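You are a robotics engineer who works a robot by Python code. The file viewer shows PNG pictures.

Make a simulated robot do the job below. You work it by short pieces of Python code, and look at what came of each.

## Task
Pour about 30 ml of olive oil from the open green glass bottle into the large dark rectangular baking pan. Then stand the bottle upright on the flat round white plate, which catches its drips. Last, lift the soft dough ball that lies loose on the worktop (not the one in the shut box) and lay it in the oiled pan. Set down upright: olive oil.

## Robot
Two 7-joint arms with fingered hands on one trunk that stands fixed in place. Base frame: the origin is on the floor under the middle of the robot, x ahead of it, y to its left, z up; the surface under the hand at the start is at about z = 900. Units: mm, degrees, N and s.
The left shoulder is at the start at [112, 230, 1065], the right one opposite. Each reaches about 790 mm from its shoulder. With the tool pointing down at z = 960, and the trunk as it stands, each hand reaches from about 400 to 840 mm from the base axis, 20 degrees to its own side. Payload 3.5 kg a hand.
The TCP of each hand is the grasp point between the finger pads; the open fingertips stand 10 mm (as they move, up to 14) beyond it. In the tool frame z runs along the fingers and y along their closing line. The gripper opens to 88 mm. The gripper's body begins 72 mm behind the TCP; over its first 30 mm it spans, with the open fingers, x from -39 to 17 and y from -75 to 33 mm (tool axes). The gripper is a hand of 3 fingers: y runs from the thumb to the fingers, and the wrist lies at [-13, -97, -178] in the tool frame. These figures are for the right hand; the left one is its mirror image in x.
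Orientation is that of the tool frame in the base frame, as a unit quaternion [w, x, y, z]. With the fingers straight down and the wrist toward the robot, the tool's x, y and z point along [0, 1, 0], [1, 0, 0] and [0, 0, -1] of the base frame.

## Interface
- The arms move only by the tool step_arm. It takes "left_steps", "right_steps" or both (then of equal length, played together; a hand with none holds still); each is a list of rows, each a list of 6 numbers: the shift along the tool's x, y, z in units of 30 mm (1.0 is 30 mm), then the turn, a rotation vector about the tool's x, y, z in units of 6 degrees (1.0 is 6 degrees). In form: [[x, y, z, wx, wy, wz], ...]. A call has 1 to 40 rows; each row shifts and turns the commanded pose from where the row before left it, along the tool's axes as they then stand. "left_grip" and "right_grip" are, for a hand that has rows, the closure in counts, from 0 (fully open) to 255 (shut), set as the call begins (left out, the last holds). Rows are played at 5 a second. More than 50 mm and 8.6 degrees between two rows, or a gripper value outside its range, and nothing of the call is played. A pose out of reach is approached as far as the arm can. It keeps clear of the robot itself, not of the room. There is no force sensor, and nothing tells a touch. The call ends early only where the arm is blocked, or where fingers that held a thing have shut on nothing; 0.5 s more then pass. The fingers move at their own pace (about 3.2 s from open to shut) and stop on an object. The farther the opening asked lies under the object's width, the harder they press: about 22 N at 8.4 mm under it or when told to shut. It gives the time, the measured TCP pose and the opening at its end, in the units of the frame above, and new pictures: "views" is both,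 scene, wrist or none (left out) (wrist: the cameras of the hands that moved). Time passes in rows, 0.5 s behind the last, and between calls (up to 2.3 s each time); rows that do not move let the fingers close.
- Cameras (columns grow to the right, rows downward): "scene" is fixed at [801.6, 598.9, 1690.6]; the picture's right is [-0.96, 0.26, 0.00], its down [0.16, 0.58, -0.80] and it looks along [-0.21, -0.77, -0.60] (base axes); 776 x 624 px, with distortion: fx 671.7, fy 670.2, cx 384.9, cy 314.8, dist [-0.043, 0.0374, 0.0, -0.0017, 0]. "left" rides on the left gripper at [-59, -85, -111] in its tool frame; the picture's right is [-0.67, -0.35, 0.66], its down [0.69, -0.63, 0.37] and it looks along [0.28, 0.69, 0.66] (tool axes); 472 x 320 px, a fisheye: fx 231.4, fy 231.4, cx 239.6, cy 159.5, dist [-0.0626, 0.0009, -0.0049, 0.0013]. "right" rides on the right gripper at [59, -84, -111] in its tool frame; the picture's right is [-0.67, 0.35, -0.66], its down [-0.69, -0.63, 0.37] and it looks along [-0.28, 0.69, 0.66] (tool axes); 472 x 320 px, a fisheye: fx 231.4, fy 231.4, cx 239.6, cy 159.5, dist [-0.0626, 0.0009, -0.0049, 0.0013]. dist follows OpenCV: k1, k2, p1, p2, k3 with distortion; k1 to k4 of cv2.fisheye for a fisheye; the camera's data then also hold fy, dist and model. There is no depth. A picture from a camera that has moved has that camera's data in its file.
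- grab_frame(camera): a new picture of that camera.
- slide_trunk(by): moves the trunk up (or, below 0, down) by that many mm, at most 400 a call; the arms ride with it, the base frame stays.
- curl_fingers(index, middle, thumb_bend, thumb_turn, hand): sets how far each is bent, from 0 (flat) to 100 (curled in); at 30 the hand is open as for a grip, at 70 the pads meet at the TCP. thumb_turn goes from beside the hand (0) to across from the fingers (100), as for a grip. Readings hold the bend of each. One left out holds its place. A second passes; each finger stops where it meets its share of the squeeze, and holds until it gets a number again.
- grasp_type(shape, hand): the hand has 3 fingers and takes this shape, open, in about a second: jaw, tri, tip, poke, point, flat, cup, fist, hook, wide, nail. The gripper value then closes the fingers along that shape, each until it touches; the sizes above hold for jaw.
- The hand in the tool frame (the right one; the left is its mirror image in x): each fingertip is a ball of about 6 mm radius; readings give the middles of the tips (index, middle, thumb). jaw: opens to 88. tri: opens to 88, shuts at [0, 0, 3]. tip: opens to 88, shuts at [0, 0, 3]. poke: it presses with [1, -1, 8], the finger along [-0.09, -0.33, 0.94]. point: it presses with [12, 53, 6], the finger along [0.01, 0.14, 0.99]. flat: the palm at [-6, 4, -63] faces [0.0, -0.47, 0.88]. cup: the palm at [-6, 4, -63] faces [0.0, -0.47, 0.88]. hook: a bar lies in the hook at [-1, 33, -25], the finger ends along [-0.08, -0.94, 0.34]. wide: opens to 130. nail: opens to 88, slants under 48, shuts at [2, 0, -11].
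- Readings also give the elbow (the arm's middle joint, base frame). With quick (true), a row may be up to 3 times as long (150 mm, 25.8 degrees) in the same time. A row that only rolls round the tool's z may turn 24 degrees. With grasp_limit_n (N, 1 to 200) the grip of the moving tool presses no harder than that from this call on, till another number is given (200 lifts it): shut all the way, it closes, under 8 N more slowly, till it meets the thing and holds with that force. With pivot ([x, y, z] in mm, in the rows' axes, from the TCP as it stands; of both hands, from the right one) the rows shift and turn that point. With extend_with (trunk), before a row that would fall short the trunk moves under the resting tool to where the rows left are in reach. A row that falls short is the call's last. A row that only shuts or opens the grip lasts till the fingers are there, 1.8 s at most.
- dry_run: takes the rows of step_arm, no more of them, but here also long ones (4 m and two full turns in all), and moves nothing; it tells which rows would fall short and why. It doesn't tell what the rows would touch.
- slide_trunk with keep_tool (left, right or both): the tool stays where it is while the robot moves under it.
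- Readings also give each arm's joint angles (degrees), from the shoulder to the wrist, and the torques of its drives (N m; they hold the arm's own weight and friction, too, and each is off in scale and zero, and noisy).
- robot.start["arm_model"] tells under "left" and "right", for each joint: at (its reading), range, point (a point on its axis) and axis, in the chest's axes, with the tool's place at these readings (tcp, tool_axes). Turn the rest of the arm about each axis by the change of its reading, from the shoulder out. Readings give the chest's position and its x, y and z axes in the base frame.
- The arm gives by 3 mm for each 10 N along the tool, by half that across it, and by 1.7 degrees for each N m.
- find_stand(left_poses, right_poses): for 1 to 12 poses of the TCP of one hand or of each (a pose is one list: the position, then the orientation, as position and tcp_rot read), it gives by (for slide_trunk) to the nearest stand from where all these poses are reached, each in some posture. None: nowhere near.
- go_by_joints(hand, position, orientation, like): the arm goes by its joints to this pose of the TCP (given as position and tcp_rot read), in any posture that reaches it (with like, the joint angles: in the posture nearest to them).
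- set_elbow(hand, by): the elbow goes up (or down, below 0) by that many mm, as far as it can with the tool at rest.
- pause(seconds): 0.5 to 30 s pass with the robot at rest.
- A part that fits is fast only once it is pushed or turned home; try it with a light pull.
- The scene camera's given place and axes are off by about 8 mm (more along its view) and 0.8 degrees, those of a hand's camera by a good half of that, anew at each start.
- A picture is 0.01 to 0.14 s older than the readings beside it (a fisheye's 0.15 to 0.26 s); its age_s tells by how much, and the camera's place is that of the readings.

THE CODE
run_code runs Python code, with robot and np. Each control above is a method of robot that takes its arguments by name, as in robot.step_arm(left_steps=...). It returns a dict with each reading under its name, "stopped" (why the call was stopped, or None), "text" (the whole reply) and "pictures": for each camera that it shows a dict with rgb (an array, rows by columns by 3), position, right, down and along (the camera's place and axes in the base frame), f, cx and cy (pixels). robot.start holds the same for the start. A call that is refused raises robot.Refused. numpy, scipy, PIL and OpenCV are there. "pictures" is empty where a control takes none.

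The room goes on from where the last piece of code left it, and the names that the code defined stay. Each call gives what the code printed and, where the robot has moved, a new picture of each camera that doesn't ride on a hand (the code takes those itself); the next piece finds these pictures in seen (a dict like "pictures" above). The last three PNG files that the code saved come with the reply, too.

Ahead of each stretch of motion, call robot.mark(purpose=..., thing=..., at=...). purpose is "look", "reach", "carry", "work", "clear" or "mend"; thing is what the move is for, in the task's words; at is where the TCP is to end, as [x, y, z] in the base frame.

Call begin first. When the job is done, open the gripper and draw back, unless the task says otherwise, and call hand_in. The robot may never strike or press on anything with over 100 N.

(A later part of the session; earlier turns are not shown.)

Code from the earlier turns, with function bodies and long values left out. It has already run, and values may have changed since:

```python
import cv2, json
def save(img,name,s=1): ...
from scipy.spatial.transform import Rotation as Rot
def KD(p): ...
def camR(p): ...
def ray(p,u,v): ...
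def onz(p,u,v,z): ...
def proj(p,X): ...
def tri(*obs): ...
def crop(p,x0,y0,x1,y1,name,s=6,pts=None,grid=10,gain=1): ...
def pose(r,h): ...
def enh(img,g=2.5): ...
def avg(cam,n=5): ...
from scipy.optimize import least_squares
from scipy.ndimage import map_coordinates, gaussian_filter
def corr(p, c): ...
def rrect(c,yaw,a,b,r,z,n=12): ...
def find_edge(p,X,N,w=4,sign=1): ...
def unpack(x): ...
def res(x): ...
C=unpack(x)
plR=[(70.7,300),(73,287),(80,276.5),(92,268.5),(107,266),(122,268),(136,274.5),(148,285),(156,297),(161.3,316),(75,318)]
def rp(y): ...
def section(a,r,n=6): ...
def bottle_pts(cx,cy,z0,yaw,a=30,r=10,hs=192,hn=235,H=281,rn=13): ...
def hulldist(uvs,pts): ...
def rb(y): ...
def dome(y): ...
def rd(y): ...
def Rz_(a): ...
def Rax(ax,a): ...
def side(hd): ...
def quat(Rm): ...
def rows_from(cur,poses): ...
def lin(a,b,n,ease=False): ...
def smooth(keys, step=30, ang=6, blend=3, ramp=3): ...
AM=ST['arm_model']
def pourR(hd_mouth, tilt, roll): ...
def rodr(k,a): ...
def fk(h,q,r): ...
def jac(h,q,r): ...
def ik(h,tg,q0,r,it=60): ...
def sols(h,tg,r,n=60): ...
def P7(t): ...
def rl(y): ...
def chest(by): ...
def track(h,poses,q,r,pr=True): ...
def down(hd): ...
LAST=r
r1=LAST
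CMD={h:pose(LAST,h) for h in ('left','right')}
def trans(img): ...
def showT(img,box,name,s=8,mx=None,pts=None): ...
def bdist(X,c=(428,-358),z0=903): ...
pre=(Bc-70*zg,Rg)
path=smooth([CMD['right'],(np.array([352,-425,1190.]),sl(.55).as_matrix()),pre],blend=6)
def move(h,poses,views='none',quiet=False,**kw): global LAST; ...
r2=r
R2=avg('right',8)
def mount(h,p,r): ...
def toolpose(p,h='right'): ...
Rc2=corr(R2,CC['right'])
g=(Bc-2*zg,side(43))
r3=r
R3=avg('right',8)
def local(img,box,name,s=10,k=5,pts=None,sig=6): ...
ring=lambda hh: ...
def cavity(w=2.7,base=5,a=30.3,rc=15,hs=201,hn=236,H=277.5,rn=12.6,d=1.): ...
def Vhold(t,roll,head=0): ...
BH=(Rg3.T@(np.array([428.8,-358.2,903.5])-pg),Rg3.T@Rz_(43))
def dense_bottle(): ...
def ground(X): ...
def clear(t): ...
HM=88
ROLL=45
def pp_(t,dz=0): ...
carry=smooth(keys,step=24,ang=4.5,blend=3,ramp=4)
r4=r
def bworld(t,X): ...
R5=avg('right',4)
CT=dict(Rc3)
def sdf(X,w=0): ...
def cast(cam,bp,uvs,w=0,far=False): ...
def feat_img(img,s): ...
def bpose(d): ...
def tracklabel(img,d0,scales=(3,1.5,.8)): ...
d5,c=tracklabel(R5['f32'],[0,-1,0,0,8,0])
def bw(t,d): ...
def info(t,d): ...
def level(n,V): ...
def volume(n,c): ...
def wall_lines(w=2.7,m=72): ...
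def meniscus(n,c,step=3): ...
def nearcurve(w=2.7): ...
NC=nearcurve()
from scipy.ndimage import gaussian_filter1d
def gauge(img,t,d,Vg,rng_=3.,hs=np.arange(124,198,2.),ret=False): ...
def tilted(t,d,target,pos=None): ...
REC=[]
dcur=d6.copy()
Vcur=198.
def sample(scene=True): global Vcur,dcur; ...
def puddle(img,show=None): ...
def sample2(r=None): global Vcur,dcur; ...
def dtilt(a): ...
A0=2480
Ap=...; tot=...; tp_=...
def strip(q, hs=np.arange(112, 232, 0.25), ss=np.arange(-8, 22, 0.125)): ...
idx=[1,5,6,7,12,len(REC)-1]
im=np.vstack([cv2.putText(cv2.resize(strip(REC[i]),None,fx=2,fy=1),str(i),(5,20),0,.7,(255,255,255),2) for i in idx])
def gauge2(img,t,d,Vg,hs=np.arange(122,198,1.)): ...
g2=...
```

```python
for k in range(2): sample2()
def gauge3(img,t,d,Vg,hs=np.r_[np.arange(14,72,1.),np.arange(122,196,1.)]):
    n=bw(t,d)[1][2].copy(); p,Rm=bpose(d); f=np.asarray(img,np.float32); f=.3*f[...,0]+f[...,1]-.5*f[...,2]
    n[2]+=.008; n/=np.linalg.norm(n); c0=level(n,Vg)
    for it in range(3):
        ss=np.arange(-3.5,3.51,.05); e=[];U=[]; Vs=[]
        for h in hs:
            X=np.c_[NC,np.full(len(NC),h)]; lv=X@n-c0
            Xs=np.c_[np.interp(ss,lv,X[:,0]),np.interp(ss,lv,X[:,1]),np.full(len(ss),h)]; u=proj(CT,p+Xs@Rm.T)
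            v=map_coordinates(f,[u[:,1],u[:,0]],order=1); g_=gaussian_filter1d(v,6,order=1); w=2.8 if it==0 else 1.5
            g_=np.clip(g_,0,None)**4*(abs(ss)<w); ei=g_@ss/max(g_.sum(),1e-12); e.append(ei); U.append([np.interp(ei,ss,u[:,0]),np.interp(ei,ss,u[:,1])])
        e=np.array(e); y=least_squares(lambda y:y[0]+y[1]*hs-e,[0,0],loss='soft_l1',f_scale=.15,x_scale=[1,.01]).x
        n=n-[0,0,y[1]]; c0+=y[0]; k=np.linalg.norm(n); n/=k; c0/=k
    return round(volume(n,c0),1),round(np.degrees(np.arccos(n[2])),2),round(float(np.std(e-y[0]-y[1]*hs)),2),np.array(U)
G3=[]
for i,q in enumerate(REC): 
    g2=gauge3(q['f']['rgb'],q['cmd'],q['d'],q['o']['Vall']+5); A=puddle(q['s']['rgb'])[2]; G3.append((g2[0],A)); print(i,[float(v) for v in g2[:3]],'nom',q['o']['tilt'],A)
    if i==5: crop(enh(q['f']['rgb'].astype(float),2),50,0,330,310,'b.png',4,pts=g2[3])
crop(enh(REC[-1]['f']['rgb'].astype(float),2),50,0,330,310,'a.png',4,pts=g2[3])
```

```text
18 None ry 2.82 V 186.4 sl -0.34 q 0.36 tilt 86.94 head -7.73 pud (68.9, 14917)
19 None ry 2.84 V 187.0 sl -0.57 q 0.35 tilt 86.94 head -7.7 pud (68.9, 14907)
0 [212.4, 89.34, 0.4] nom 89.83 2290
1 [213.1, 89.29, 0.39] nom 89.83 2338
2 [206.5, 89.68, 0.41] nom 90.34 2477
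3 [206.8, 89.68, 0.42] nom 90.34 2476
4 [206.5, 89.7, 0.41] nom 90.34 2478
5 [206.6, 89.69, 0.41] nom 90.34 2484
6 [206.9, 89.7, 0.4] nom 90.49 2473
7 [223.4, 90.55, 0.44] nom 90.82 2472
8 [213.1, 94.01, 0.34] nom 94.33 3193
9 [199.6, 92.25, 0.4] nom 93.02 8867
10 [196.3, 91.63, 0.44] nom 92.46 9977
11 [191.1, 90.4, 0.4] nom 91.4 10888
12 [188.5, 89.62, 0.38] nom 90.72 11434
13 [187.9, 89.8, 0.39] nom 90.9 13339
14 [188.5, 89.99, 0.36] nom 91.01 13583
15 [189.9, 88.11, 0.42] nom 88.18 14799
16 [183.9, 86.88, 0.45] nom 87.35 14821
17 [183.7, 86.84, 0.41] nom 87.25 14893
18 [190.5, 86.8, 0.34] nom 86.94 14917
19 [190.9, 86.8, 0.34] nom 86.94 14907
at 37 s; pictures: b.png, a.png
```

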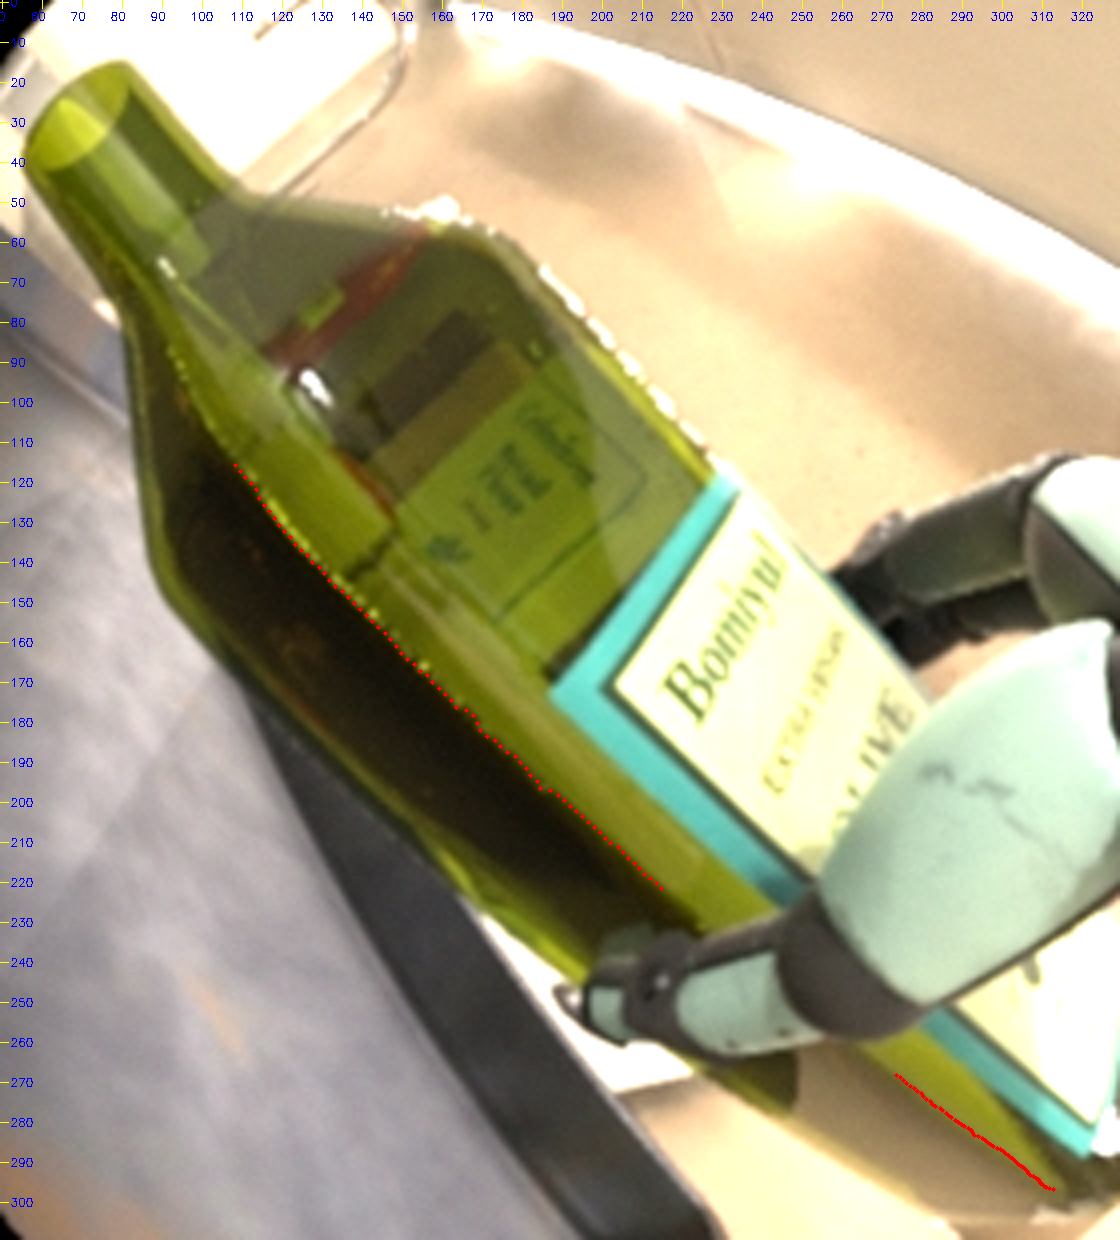

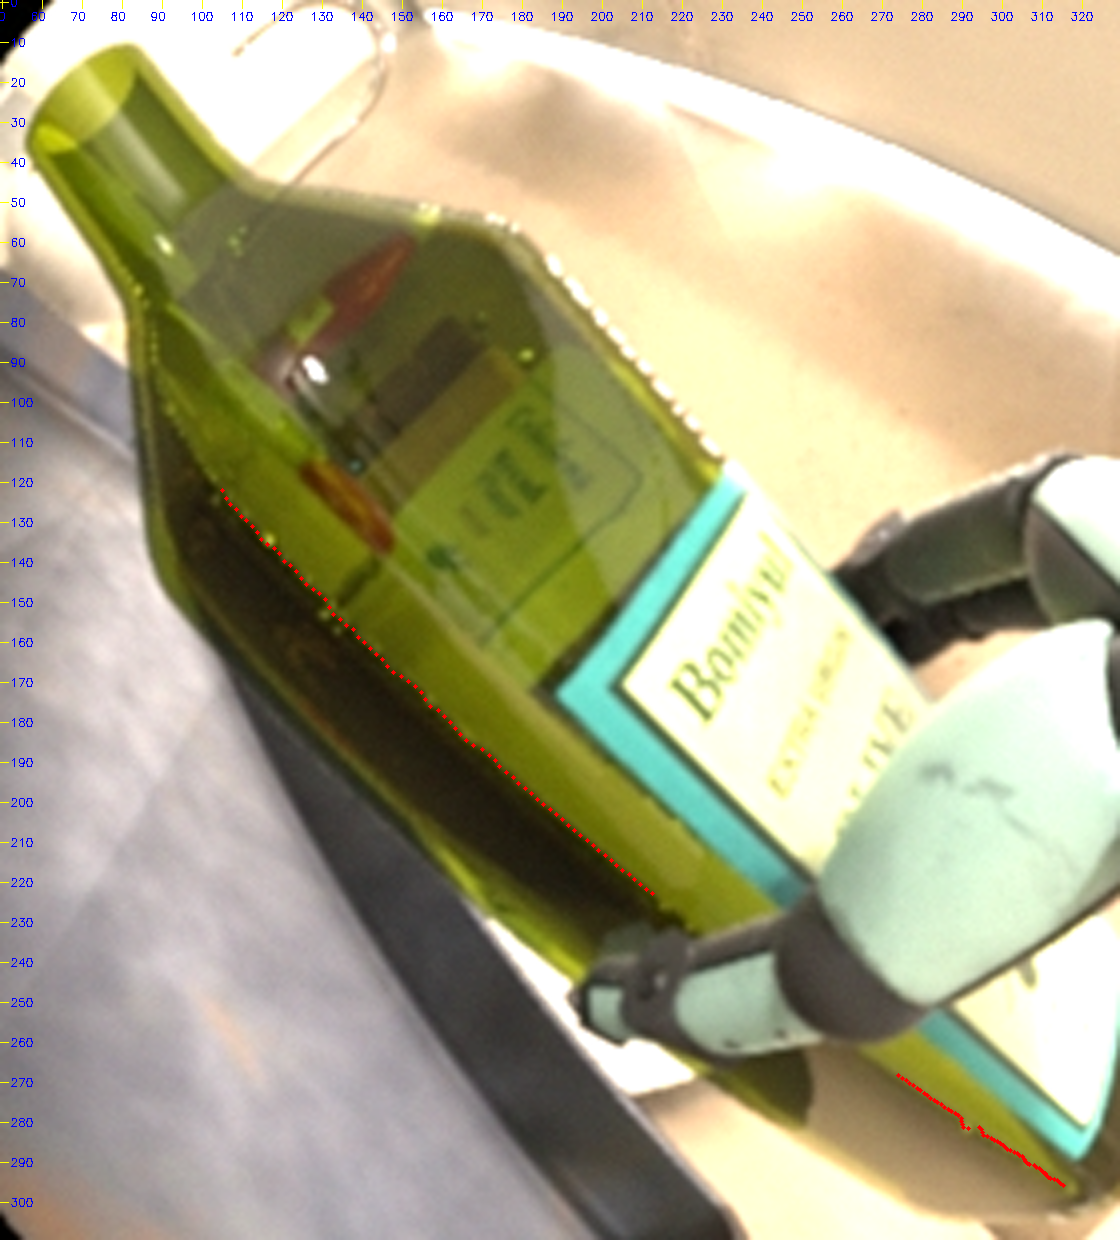

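```python
G=np.array([G3[i] for i in (0,3,7,8,9,10,11,12,13,14,15,16,17,18)]); pf=np.polyfit(G[:,1],G[:,0],1); print(pf*[1000,1],'poured',-pf[0]*14900)
plS=[(553.3,283),(547,295.5),(530,305),(513,306.8),(495,305.3),(480,301),(465,291.5),(466,260),(480,254.5),(498,252.3),(515,253.8),(532,259.3),(548,271.5)]
plR2=[(301,318),(314,290),(331,264),(351,244)]
def rp(y): return [np.linalg.norm(onz(c,*uv,y[2])[:2]-y[:2])-y[3] for c,l in ((C['S'],plS),(C['R'],plR),(Rc2,plR2)) for uv in l]
s=least_squares(rp,[265,-440,915,95]); print('plate',s.x,s.fun); PL=s.x
Rq=side(43); off=Rq@BH[0]; tpl=np.array([PL[0]-off[0],PL[1]-off[1],1013+32.]); print(tpl)
keys=[CMD['right'],(np.array([725,-185,1045.]),pourR(HM,58,ROLL)),(np.array([670,-215,1075.]),pourR(HM,22,ROLL)),(np.array([540,-300,1075.]),Rq),(tpl+[25,12,25],Rq),(tpl,Rq)]
back=smooth(keys,step=26,ang=5,blend=3,ramp=4); print(len(back),[clear(t) for t in back])
print(robot.dry_run(right_steps=rows_from(CMD['right'],back+[(tpl-[0,0,30],Rq),(tpl-[0,0,30]-30*Rq[:,2],Rq),(tpl+[0,0,190]-30*Rq[:,2],Rq)]))['text'])
np.set_printoptions(precision=1)
o=track('right',back[1::2]+[back[-1]],LAST['right_joint angles'],LAST)
```

```text
[ -2.28 219.25] poured 33.90772095740526
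plate [ 261.48 -442.63  919.89  100.16] [-0.26 -1.01  1.35 -0.14 -0.47 -0.74 -2.53  0.65  0.24  0.72  1.14  0.12 -1.78  0.16  0.65  0.75  1.61  1.67  2.53  2.42  1.31  0.09 -0.48 -0.73 -0.48 -0.93
 -1.37 -4.51]
[ 260.79 -443.87 1045.  ]
35 [36, 35, 31, 28, 25, 23, 22, 20, 19, 18, 18, 19, 20, 22, 24, 56, 57, 58, 59, 60, 62, 62, 62, 61, 61, 60, 60, 41, 40, 40, 38, 32, 27, 18, 14]
every row is in reach
right fingertips at the last pose, as now bent (base frame): [[263.0, -484.0, 1238.0], [263.0, -485.0, 1224.0], [214.0, -435.0, 1234.0]]
True [ 44.   8.  -2.  59. -20. -23.  47.] [ 258. -247. 1051.] [ 541. -200. 1067.]
True [ 43.   8.  -1.  62. -12. -24.  49.] [ 254. -251. 1048.] [ 537. -207. 1075.]
True [ 42.   8.  -0.  65.  -5. -25.  51.] [ 251. -254. 1045.] [ 533. -214. 1082.]
True [ 41.   9.   1.  68.   2. -26.  54.] [ 244. -257. 1039.] [ 526. -223. 1086.]
True [ 38.   9.   2.  73.   9. -27.  57.] [ 232. -263. 1028.] [ 512. -236. 1087.]
True [ 35.   9.   4.  78.  15. -28.  61.] [ 218. -267. 1018.] [ 497. -249. 1087.]
True [ 31.   9.   6.  83.  21. -29.  65.] [ 204. -269. 1008.] [ 480. -262. 1085.]
True [ 26.   9.   7.  90.  28. -31.  68.] [ 177. -278.  993.] [ 451. -281. 1081.]
True [ 18.  11.   9.  99.  35. -32.  72.] [ 138. -295.  978.] [ 409. -309. 1074.]
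True [ 10.  13.  11. 106.  43. -32.  75.] [  96. -313.  969.] [ 365. -337. 1066.]
True [  2.  17.  12. 113.  50. -31.  77.] [  51. -334.  968.] [ 321. -362. 1062.]
True [ -7.  22.  14. 118.  56. -28.  76.] [   1. -359.  977.] [ 275. -386. 1061.]
True [-17.  28.  15. 122.  63. -21.  73.] [ -52. -388. 1001.] [ 229. -410. 1060.]
True [-29.  40.  15. 124.  73.  -6.  64.] [-105. -432. 1057.] [ 183. -434. 1059.]
True [-45.  60.  11. 125.  68.  22.  67.] [-128. -489. 1164.] [ 137. -458. 1058.]
True [-57.  65.  13. 122.  55.  36.  76.] [-144. -494. 1212.] [  93. -480. 1051.]
True [-60.  66.  11. 119.  48.  44.  78.] [-150. -492. 1223.] [  69. -492. 1037.]
True [-60.  66.  10. 118.  46.  45.  79.] [-151. -491. 1223.] [  65. -494. 1032.]
at 37 s; pictures: scene
```

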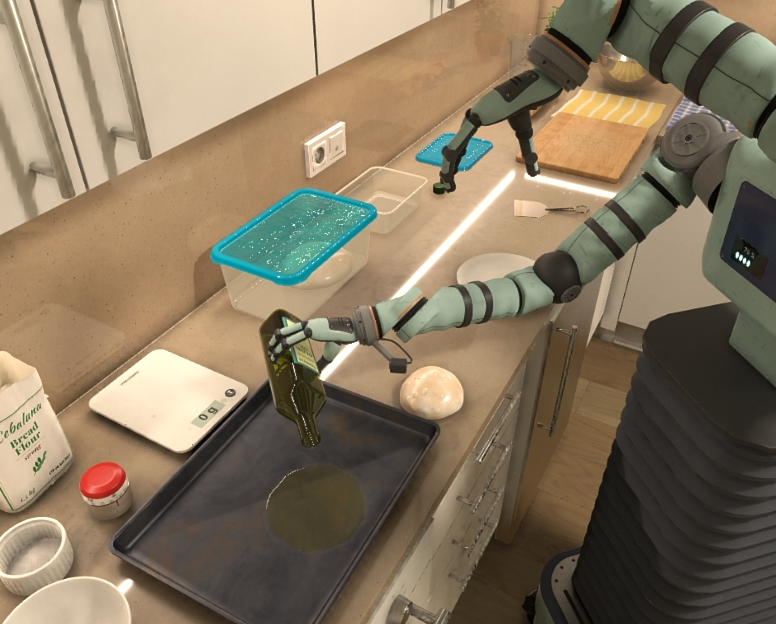

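```python
def trackW(h,poses,q,r,W,pr=0,sub=2):
    q=np.array(q,float); lo,hi=np.array(AM[h]['range']).T; out=[]; Wi=1/np.array(W,float)
    J,pts,T=jac(h,q,r); cur=(pts[7],Rot.from_matrix(T).as_matrix())
    for k,t_ in enumerate(poses):
        for tg in lin(cur,t_,sub):
            for _ in range(12):
                J,pts,T=jac(h,q,r); e=np.r_[(tg[0]-pts[7])/200,Rot.from_matrix(tg[1]@T.T).as_rotvec()]
                if np.linalg.norm(e)<2e-3: break
                w=Wi.copy()
                for kk in range(3):
                    dq=np.degrees((J*w).T@np.linalg.solve((J*w)@J.T+2e-4*np.eye(6),e)); bad=((q>=hi)&(dq>0))|((q<=lo)&(dq<0))
                    if not bad.any(): break
                    w[bad]=0
                dq*=min(1,10/max(1e-6,abs(dq).max())); q=np.clip(q+dq,lo,hi)
        cur=t_; out.append((np.linalg.norm(e)<1e-2,q.copy(),pts))
        if pr and (k%pr==0 or k==len(poses)-1): print(out[-1][0],q.round(0),pts[3].round(0),pts[5].round(0))
    return out
for W in ([1]*7,[4,4,1,1,1,1,1],[10,10,3,3,1,1,1],[30,30,5,5,1,1,1]):
    print(W,trackW('right',path,r1['right_joint angles'],r1,W)[-1][1].round(0),trackW('right',lin(pre,g,5),r2['right_joint angles'],r2,W)[-1][1].round(0),trackW('right',carry,r3['right_joint angles'],r3,W)[-1][1].round(0))
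print(r2['right_joint angles'],r3['right_joint angles'],r4['right_joint angles'])
def mkback(hd):
    Rq=side(hd); off=Rq@BH[0]; tpl=np.array([PL[0]-off[0],PL[1]-off[1],1013+34.])
    keys=[CMD['right'],(np.array([728,-182,1064.]),pourR(HM,58,ROLL)),(np.array([675,-205,1088.]),pourR(HM,22,ROLL)),(np.array([545,-295,1080.]),side(45)),(tpl+[25,12,25],Rq),(tpl,Rq)]
    return smooth(keys,step=26,ang=5,blend=3,ramp=4)
for hd in (43,60):
    print(hd); o=trackW('right',mkback(hd),LAST['right_joint angles'],LAST,[10,10,3,3,1,1,1],pr=3)
```

```text
[1, 1, 1, 1, 1, 1, 1] [ -7.  -2.  46. 113. 102. -64.  36.] [ -6.  -2.  33. 113.  90. -50.  36.] [ 44.   2.   9.  61.  -7. -22.  28.]
[4, 4, 1, 1, 1, 1, 1] [-22.  20.  24. 112. 112. -31.  23.] [ -8.   2.  30. 113.  90. -45.  36.] [ 43.   7.   1.  61. -12. -24.  43.]
[10, 10, 3, 3, 1, 1, 1] [-25.  27.  18. 112. 123. -22.  12.] [ -9.   2.  29. 113.  90. -44.  36.] [ 43.   9.  -2.  61. -13. -25.  48.]
[30, 30, 5, 5, 1, 1, 1] [-27.  34.  14. 112. 142. -15.  -7.] [-10.   4.  28. 113.  90. -42.  36.] [ 44.  12.  -8.  61. -15. -26.  56.]
[-13.2, 3.7, 39.0, 113.9, 103.3, -54.1, 34.1] [-12.9, 10.3, 22.4, 113.2, 89.7, -33.4, 35.9] [42.1, 9.4, -3.4, 64.4, -11.3, -26.6, 47.8]
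43
True [ 45.   8.  -2.  58. -22. -23.  47.] [ 259. -245. 1052.] [ 542. -198. 1065.]
True [ 44.   8.  -1.  63. -11. -25.  48.] [ 256. -251. 1050.] [ 538. -205. 1082.]
True [ 43.   9.   0.  67.  -0. -28.  53.] [ 254. -254. 1047.] [ 533. -215. 1100.]
True [ 40.   9.   2.  74.   9. -30.  58.] [ 240. -260. 1035.] [ 517. -230. 1105.]
True [ 35.   8.   5.  81.  16. -31.  65.] [ 220. -265. 1019.] [ 495. -246. 1101.]
True [ 28.   8.   7.  89.  25. -32.  70.] [ 190. -272.  999.] [ 462. -270. 1094.]
True [ 17.  10.  11. 101.  40. -35.  70.] [ 135. -290.  976.] [ 402. -315. 1080.]
True [  7.  11.  16. 111.  56. -38.  67.] [  77. -303.  963.] [ 339. -357. 1068.]
True [ -4.  11.  23. 119.  69. -42.  62.] [  18. -307.  960.] [ 271. -392. 1065.]
True [-13.  10.  31. 125.  85. -46.  54.] [ -38. -304.  965.] [ 203. -426. 1063.]
True [-21.   8.  41. 126. 104. -53.  46.] [ -85. -295.  977.] [ 135. -459. 1061.]
True [-27.   6.  49. 123. 120. -61.  38.] [-115. -283.  987.] [  77. -488. 1047.]
True [-28.   5.  50. 120. 124. -63.  35.] [-120. -278.  989.] [  65. -494. 1034.]
60
True [ 45.   8.  -2.  58. -22. -23.  47.] [ 259. -245. 1052.] [ 542. -198. 1065.]
True [ 44.   8.  -1.  63. -11. -25.  48.] [ 256. -251. 1050.] [ 538. -205. 1082.]
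True [ 43.   9.   0.  67.  -0. -28.  53.] [ 254. -254. 1047.] [ 533. -214. 1100.]
True [ 40.   9.   2.  74.   9. -30.  58.] [ 240. -260. 1035.] [ 517. -230. 1105.]
True [ 35.   8.   5.  81.  16. -31.  65.] [ 220. -265. 1019.] [ 495. -246. 1101.]
True [ 28.   8.   7.  89.  25. -32.  70.] [ 190. -272. 1000.] [ 462. -270. 1094.]
True [ 17.  10.  11. 101.  40. -35.  70.] [ 135. -290.  976.] [ 402. -315. 1080.]
True [  7.  11.  17. 110.  59. -38.  66.] [  78. -305.  964.] [ 340. -361. 1068.]
True [ -2.  13.  25. 116.  80. -46.  56.] [  25. -318.  962.] [ 277. -409. 1065.]
True [-10.  13.  35. 119. 101. -58.  49.] [ -20. -323.  967.] [ 215. -458. 1063.]
True [-15.  13.  46. 117. 121. -72.  46.] [ -54. -327.  975.] [ 154. -505. 1061.]
True [-19.  13.  53. 112. 135. -85.  44.] [ -78. -328.  983.] [ 101. -543. 1047.]
True [-20.  13.  54. 109. 138. -88.  42.] [ -83. -325.  984.] [  88. -550. 1034.]
at 37 s; pictures: none, as the robot has not moved
```

```python
back=mkback(48); print(len(back),min(clear(t) for t in back[:-3]))
d=robot.dry_run(right_steps=rows_from(CMD['right'],back))['text']; print(d)
assert d.startswith('every')
robot.mark(purpose="carry",thing="olive oil bottle onto the white plate",at=[261,-444,1019])
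r=move('right',back); r7=r; print(r['right_fingertips'])
np.set_printoptions(precision=2)
for k in range(3):
    f=robot.grab_frame(camera='right')['pictures']['right']; dcur,c=tracklabel(f['rgb'],dcur); print(dcur,c); info(pose(r7,'right'),dcur)
S7=avg('scene',3)
save(f['rgb'],'a.png',3); crop(S7,440,130,620,330,'b.png',6)
```

```text
36 34
every row is in reach
right fingertips at the last pose, as now bent (base frame): [[287.0, -462.0, 1051.0], [287.0, -464.0, 1037.0], [235.0, -418.0, 1047.0]]
t 45.6 stop None pos [ 260.9 -444.6 1045.4] err [-0.  -0.7 -1.6] [-0.2 -0.2 -0. ] w 53.8
  q [-59.3, 66.3, 11.2, 115.6, 36.9, 45.5, 87.6] tq [-1.68, 5.31, 6.43, 2.8, 0.3, 1.63, 0.16] elbow [-145.3, -492.3, 1221.5] chest [-16.4, -2.2, 1255.9]
[[3.9, 31.4, 3.6], [-10.4, 31.5, 3.7], [-0.5, -36.6, 1.8]]
[-1.77 -0.47 -0.09  0.52  3.47  0.13] 0.08511159290904649
tilt 3.52 heading -134.3 roll -87.1 mouth [ 253.84 -450.46 1211.58] clear 10.7
[-1.75 -0.47 -0.11  0.51  3.48  0.12] 0.08374285238142902
tilt 3.53 heading -134.5 roll -87.0 mouth [ 253.8  -450.47 1211.59] clear 10.7
[-1.77 -0.47 -0.09  0.53  3.46  0.14] 0.08518679575703623
tilt 3.51 heading -134.2 roll -87.3 mouth [ 253.87 -450.46 1211.58] clear 10.7
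at 46 s; pictures: scene, a.png, b.png
```

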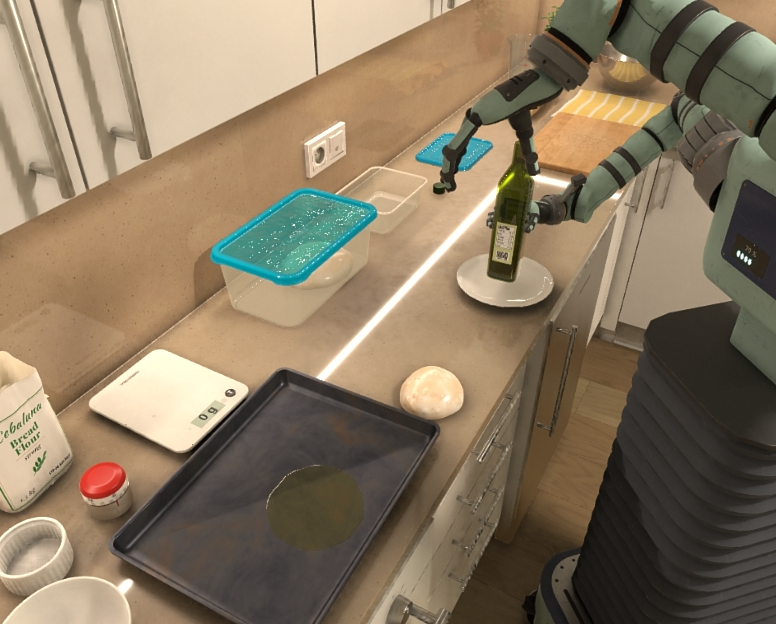

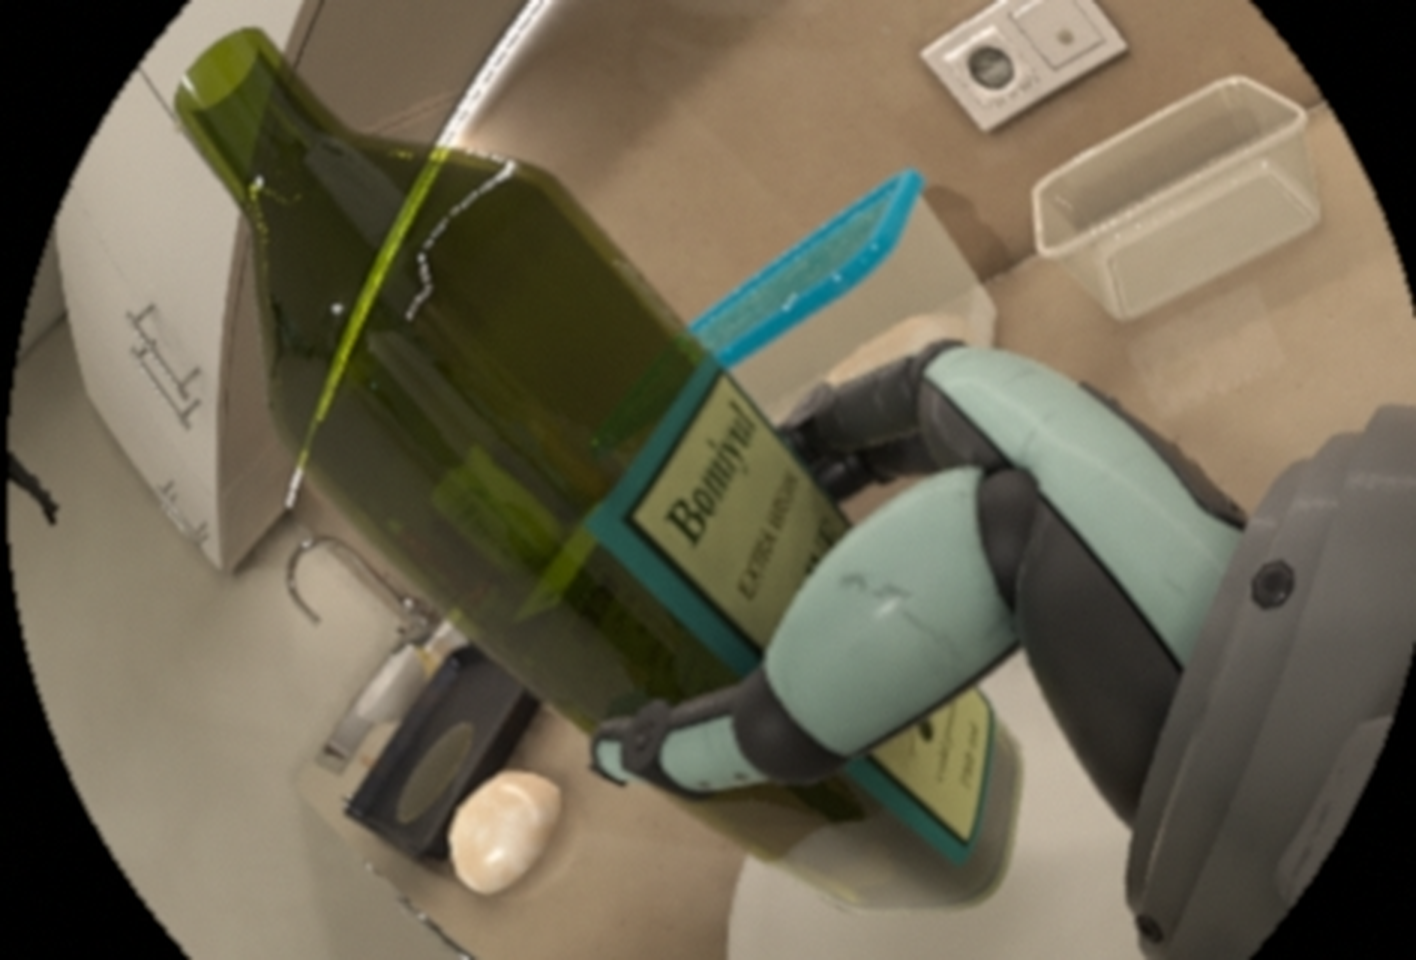

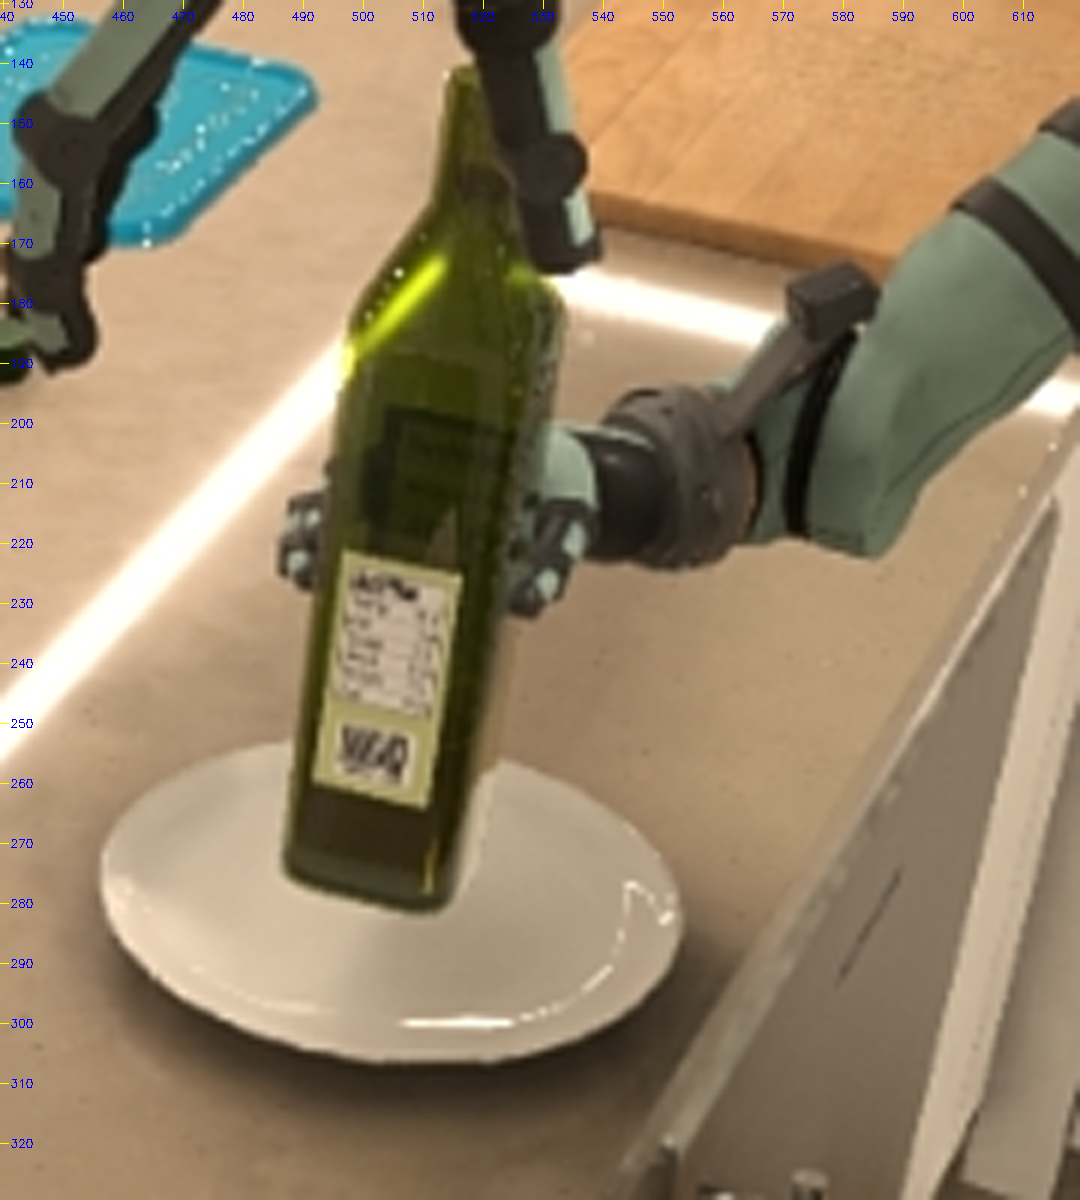

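```python
R7=avg('right',10); d7,c=tracklabel(R7['f32'],dcur)
def unwrap(img,d,hs=np.arange(45,90,.1)):
    p,Rm=bpose(d); nc=NC[np.linspace(0,len(NC)-1,520).astype(int)]
    X=np.concatenate([np.broadcast_to(nc[None],(len(hs),len(nc),2)),np.broadcast_to(hs[::-1,None,None],(len(hs),len(nc),1))],-1)
    u=proj(CT,p+X.reshape(-1,3)@Rm.T).reshape(len(hs),len(nc),2).astype(np.float32)
    f=np.asarray(img,np.float32); b=cv2.medianBlur(f.round().astype(np.uint8),9).astype(np.float32)
    o=np.clip(cv2.remap(128+(f-b)*14,u[...,0],u[...,1],cv2.INTER_CUBIC),0,255).astype(np.uint8)
    o2=enh(cv2.remap(f,u[...,0],u[...,1],cv2.INTER_CUBIC),2.2); o=np.hstack([o,o2])
    for h in range(50,90,5):
        y=int((hs[-1]-h)*10); cv2.line(o,(0,y),(25,y),(255,0,0),1); cv2.line(o,(495,y),(545,y),(255,0,0),1); cv2.putText(o,str(h),(28,y+4),0,.45,(255,0,0),1)
    return o
save(np.vstack([unwrap(R3['f32'],np.zeros(6)),unwrap(R7['f32'],d7)]),'a.png',1.3)
print(bw(pose(r7,'right'),d7)[1][2]); print(NC[np.linspace(0,len(NC)-1,520).astype(int)][::52].T)
```

```text
[ 0.06 -0.    1.  ]
[[ 24.    20.2   15.62  10.79   5.95   1.11  -3.73  -8.57 -13.41 -17.96]
 [ 24.    26.58  27.6   27.6   27.6   27.6   27.6   27.6   27.6   27.31]]
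at 46 s; pictures: a.png
```

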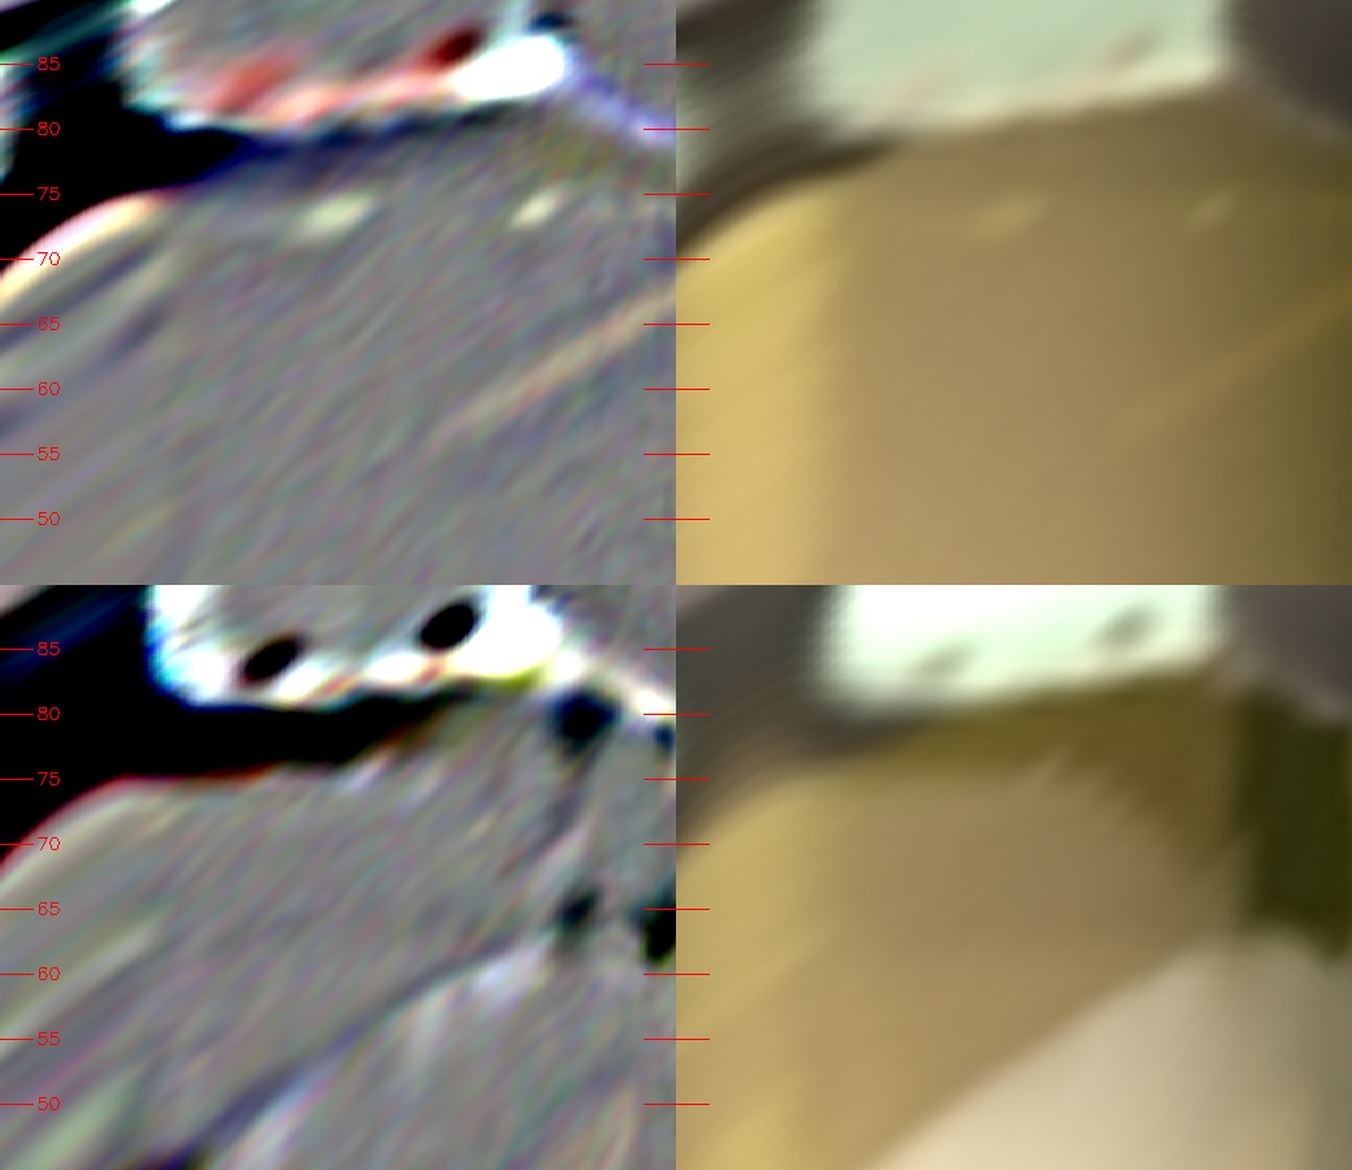

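```python
def prof(img,d,slope,xs=np.arange(4,17,.5),hs=np.arange(56,78,1.)):
    p,Rm=bpose(d); f=np.asarray(img,np.float32); out=[]
    for h in hs:
        X=np.c_[xs,np.full(len(xs),27.6),h-slope*xs]; u=proj(CT,p+X@Rm.T); out.append(map_coordinates(f[...,0],[u[:,1],u[:,0]],order=1).mean())
    return np.array(out)
print(np.c_[np.arange(56,78,1.),prof(R3['f32'],np.zeros(6),0),prof(R7['f32'],d7,.06)])
crop(R2,125,265,205,320,'a.png',10); crop(R7,135,245,205,305,'b.png',10)
np.set_printoptions(precision=1)
def dR(hd,pitch):
    # z heading hd, pitched down by pitch (90 = straight down); closing line level
    Rm=side(hd); return Rax(Rm[:,1],-pitch)@Rm
print(dR(0,60))
for pitch in (90,70,55,45):
    for hd in (90,60,45):
        best=0
        for L_ in np.arange(600,780,10):
            t=(np.array([30+L_*np.cos(.32),-240+L_*np.sin(.32),916]),dR(hd,pitch))
            if any(ik('right',t,q0,LAST)[1] for q0 in ([44,8,-2,58,-22,-40,47],[60,30,-60,40,120,70,-60])): best=t[0]
            else: break
        print(pitch,hd,best)
```

```text
[[56.   80.84 78.78]
 [57.   80.59 78.78]
 [58.   80.14 78.5 ]
 [59.   79.82 78.04]
 [60.   79.47 77.47]
 [61.   79.18 76.76]
 [62.   78.86 75.85]
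 [63.   78.44 75.2 ]
 [64.   78.13 74.51]
 [65.   77.73 74.02]
 [66.   77.64 73.46]
 [67.   77.58 73.37]
 [68.   77.49 73.35]
 [69.   77.19 73.51]
 [70.   76.71 73.54]
 [71.   76.29 73.57]
 [72.   76.39 73.66]
 [73.   76.09 73.14]
 [74.   74.7  71.56]
 [75.   70.91 67.25]
 [76.   63.41 61.  ]
 [77.   54.97 52.46]]
[[ 0.9  0.   0.5]
 [ 0.  -1.   0. ]
 [ 0.5  0.  -0.9]]
90 90 [656.5 -32.4 916. ]
90 60 [637.5 -38.7 916. ]
90 45 [618.5 -45.  916. ]
70 90 [675.5 -26.1 916. ]
70 60 [675.5 -26.1 916. ]
70 45 [666.  -29.2 916. ]
55 90 [675.5 -26.1 916. ]
55 60 [694.5 -19.8 916. ]
55 45 [694.5 -19.8 916. ]
45 90 [666.  -29.2 916. ]
45 60 [704.  -16.7 916. ]
45 45 [704.  -16.7 916. ]
at 46 s; pictures: a.png, b.png
```

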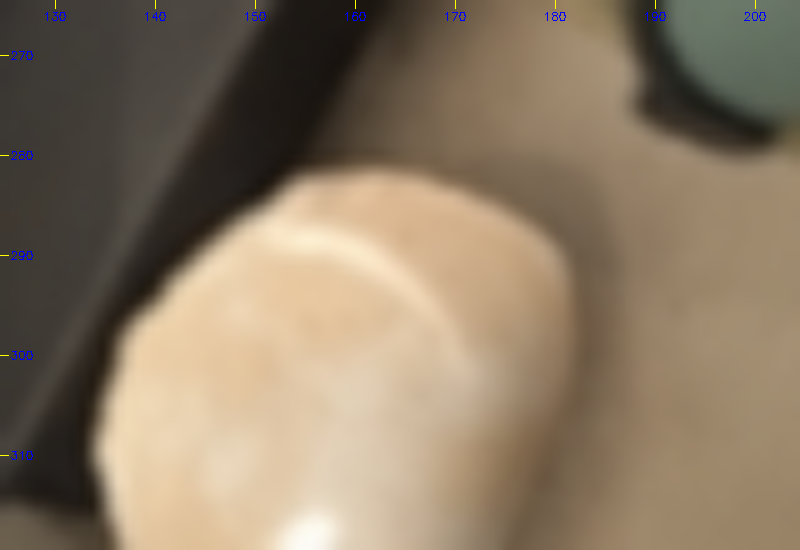

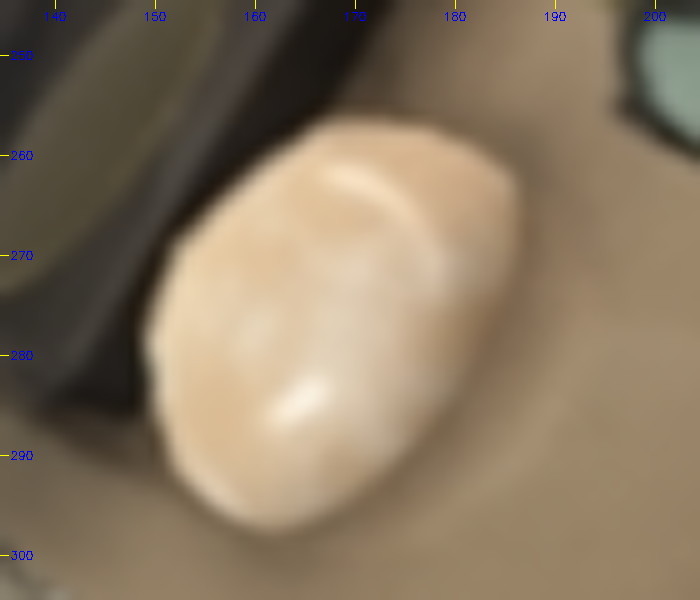

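```python
np.set_printoptions(precision=2)
m=pose(r7,'right'); CMD['right']=((m[0]+toolpose(R7)[0])/2,CMD['right'][1])
pb,Rb=bw(CMD['right'],d7); ax=Rb[:,2]; Rfix=Rax(np.cross(ax,[0,0,1]),np.degrees(np.arccos(ax[2])))
Rn=Rfix@CMD['right'][1]; pn=np.array([PL[0],PL[1],909.5])-Rn@bpose(d7)[0]; info((pn,Rn),d7); print(pn)
ps=lin(CMD['right'],(pn+[0,0,7],Rn),4)+lin((pn+[0,0,7],Rn),(pn,Rn),3)
print(robot.dry_run(right_steps=rows_from(CMD['right'],ps))['text'])
r=move('right',ps,views='wrist'); dcur,c=tracklabel(r['pictures']['right']['rgb'],d7); print(dcur); info(pose(r,'right'),dcur)
for k in range(3):
    if r['right_joint torques'][5]<0.9: break
    r=move('right',[(CMD['right'][0]-[0,0,2],Rn)],views='wrist'); dcur,c=tracklabel(r['pictures']['right']['rgb'],dcur); print(dcur); info(pose(r,'right'),dcur)
S8=avg('scene',3); crop(S8,440,130,620,330,'b.png',6)
```

```text
tilt 0.00 heading 50.5 roll 88.3 mouth [ 261.48 -442.63 1187.  ] clear -12.5
[ 261.41 -444.09 1020.56]
every row is in reach
right fingertips at the last pose, as now bent (base frame): [[288.0, -463.0, 1025.0], [287.0, -463.0, 1011.0], [235.0, -418.0, 1020.0]]
t 47.4 stop None pos [ 260.7 -444.7 1022.7] err [-0.71 -0.61  2.14] [-0.06 -0.06 -0.09] w 53.8
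  q [-57.0, 66.2, 8.1, 113.6, 36.0, 43.7, 86.2] tq [-1.08, 6.3, 6.21, 2.78, 0.37, 1.55, 0.18] elbow [-144.6, -495.2, 1214.0] chest [-16.4, -2.2, 1255.9]
[-1.8  -0.34 -0.01  0.38  3.94  0.24]
tilt 0.47 heading -128.9 roll -92.8 mouth [ 260.07 -444.36 1189.09] clear -10.7
t 47.8 stop None pos [ 261.5 -443.7 1020.5] err [0.09 0.39 1.94] [-0.06 -0.06 -0.09] w 53.8
  q [-56.7, 65.9, 7.7, 113.5, 35.9, 43.6, 86.0] tq [-1.74, 5.86, 6.27, 2.74, 0.32, 1.48, 0.16] elbow [-147.5, -493.1, 1212.1] chest [-16.4, -2.1, 1255.9]
[-1.78 -0.31  0.01  0.36  3.96  0.26]
tilt 0.49 heading -127.8 roll -93.9 mouth [ 260.9  -443.42 1186.91] clear -12.8
t 48.3 stop None pos [ 261.9 -444.8 1018.9] err [ 0.49 -0.71  2.34] [-0.13 -0.09 -0.01] w 53.8
  q [-56.4, 66.0, 7.4, 113.1, 35.7, 43.9, 86.1] tq [-2.13, 5.36, 5.12, 1.71, 0.13, 0.89, 0.07] elbow [-146.1, -493.4, 1212.9] chest [-16.5, -1.7, 1256.0]
[-1.53 -0.51 -0.08  0.51  3.64  0.22]
tilt 0.15 heading -158.4 roll -63.1 mouth [ 261.58 -443.46 1185.56] clear -14.0
at 48 s; pictures: scene, b.png
```

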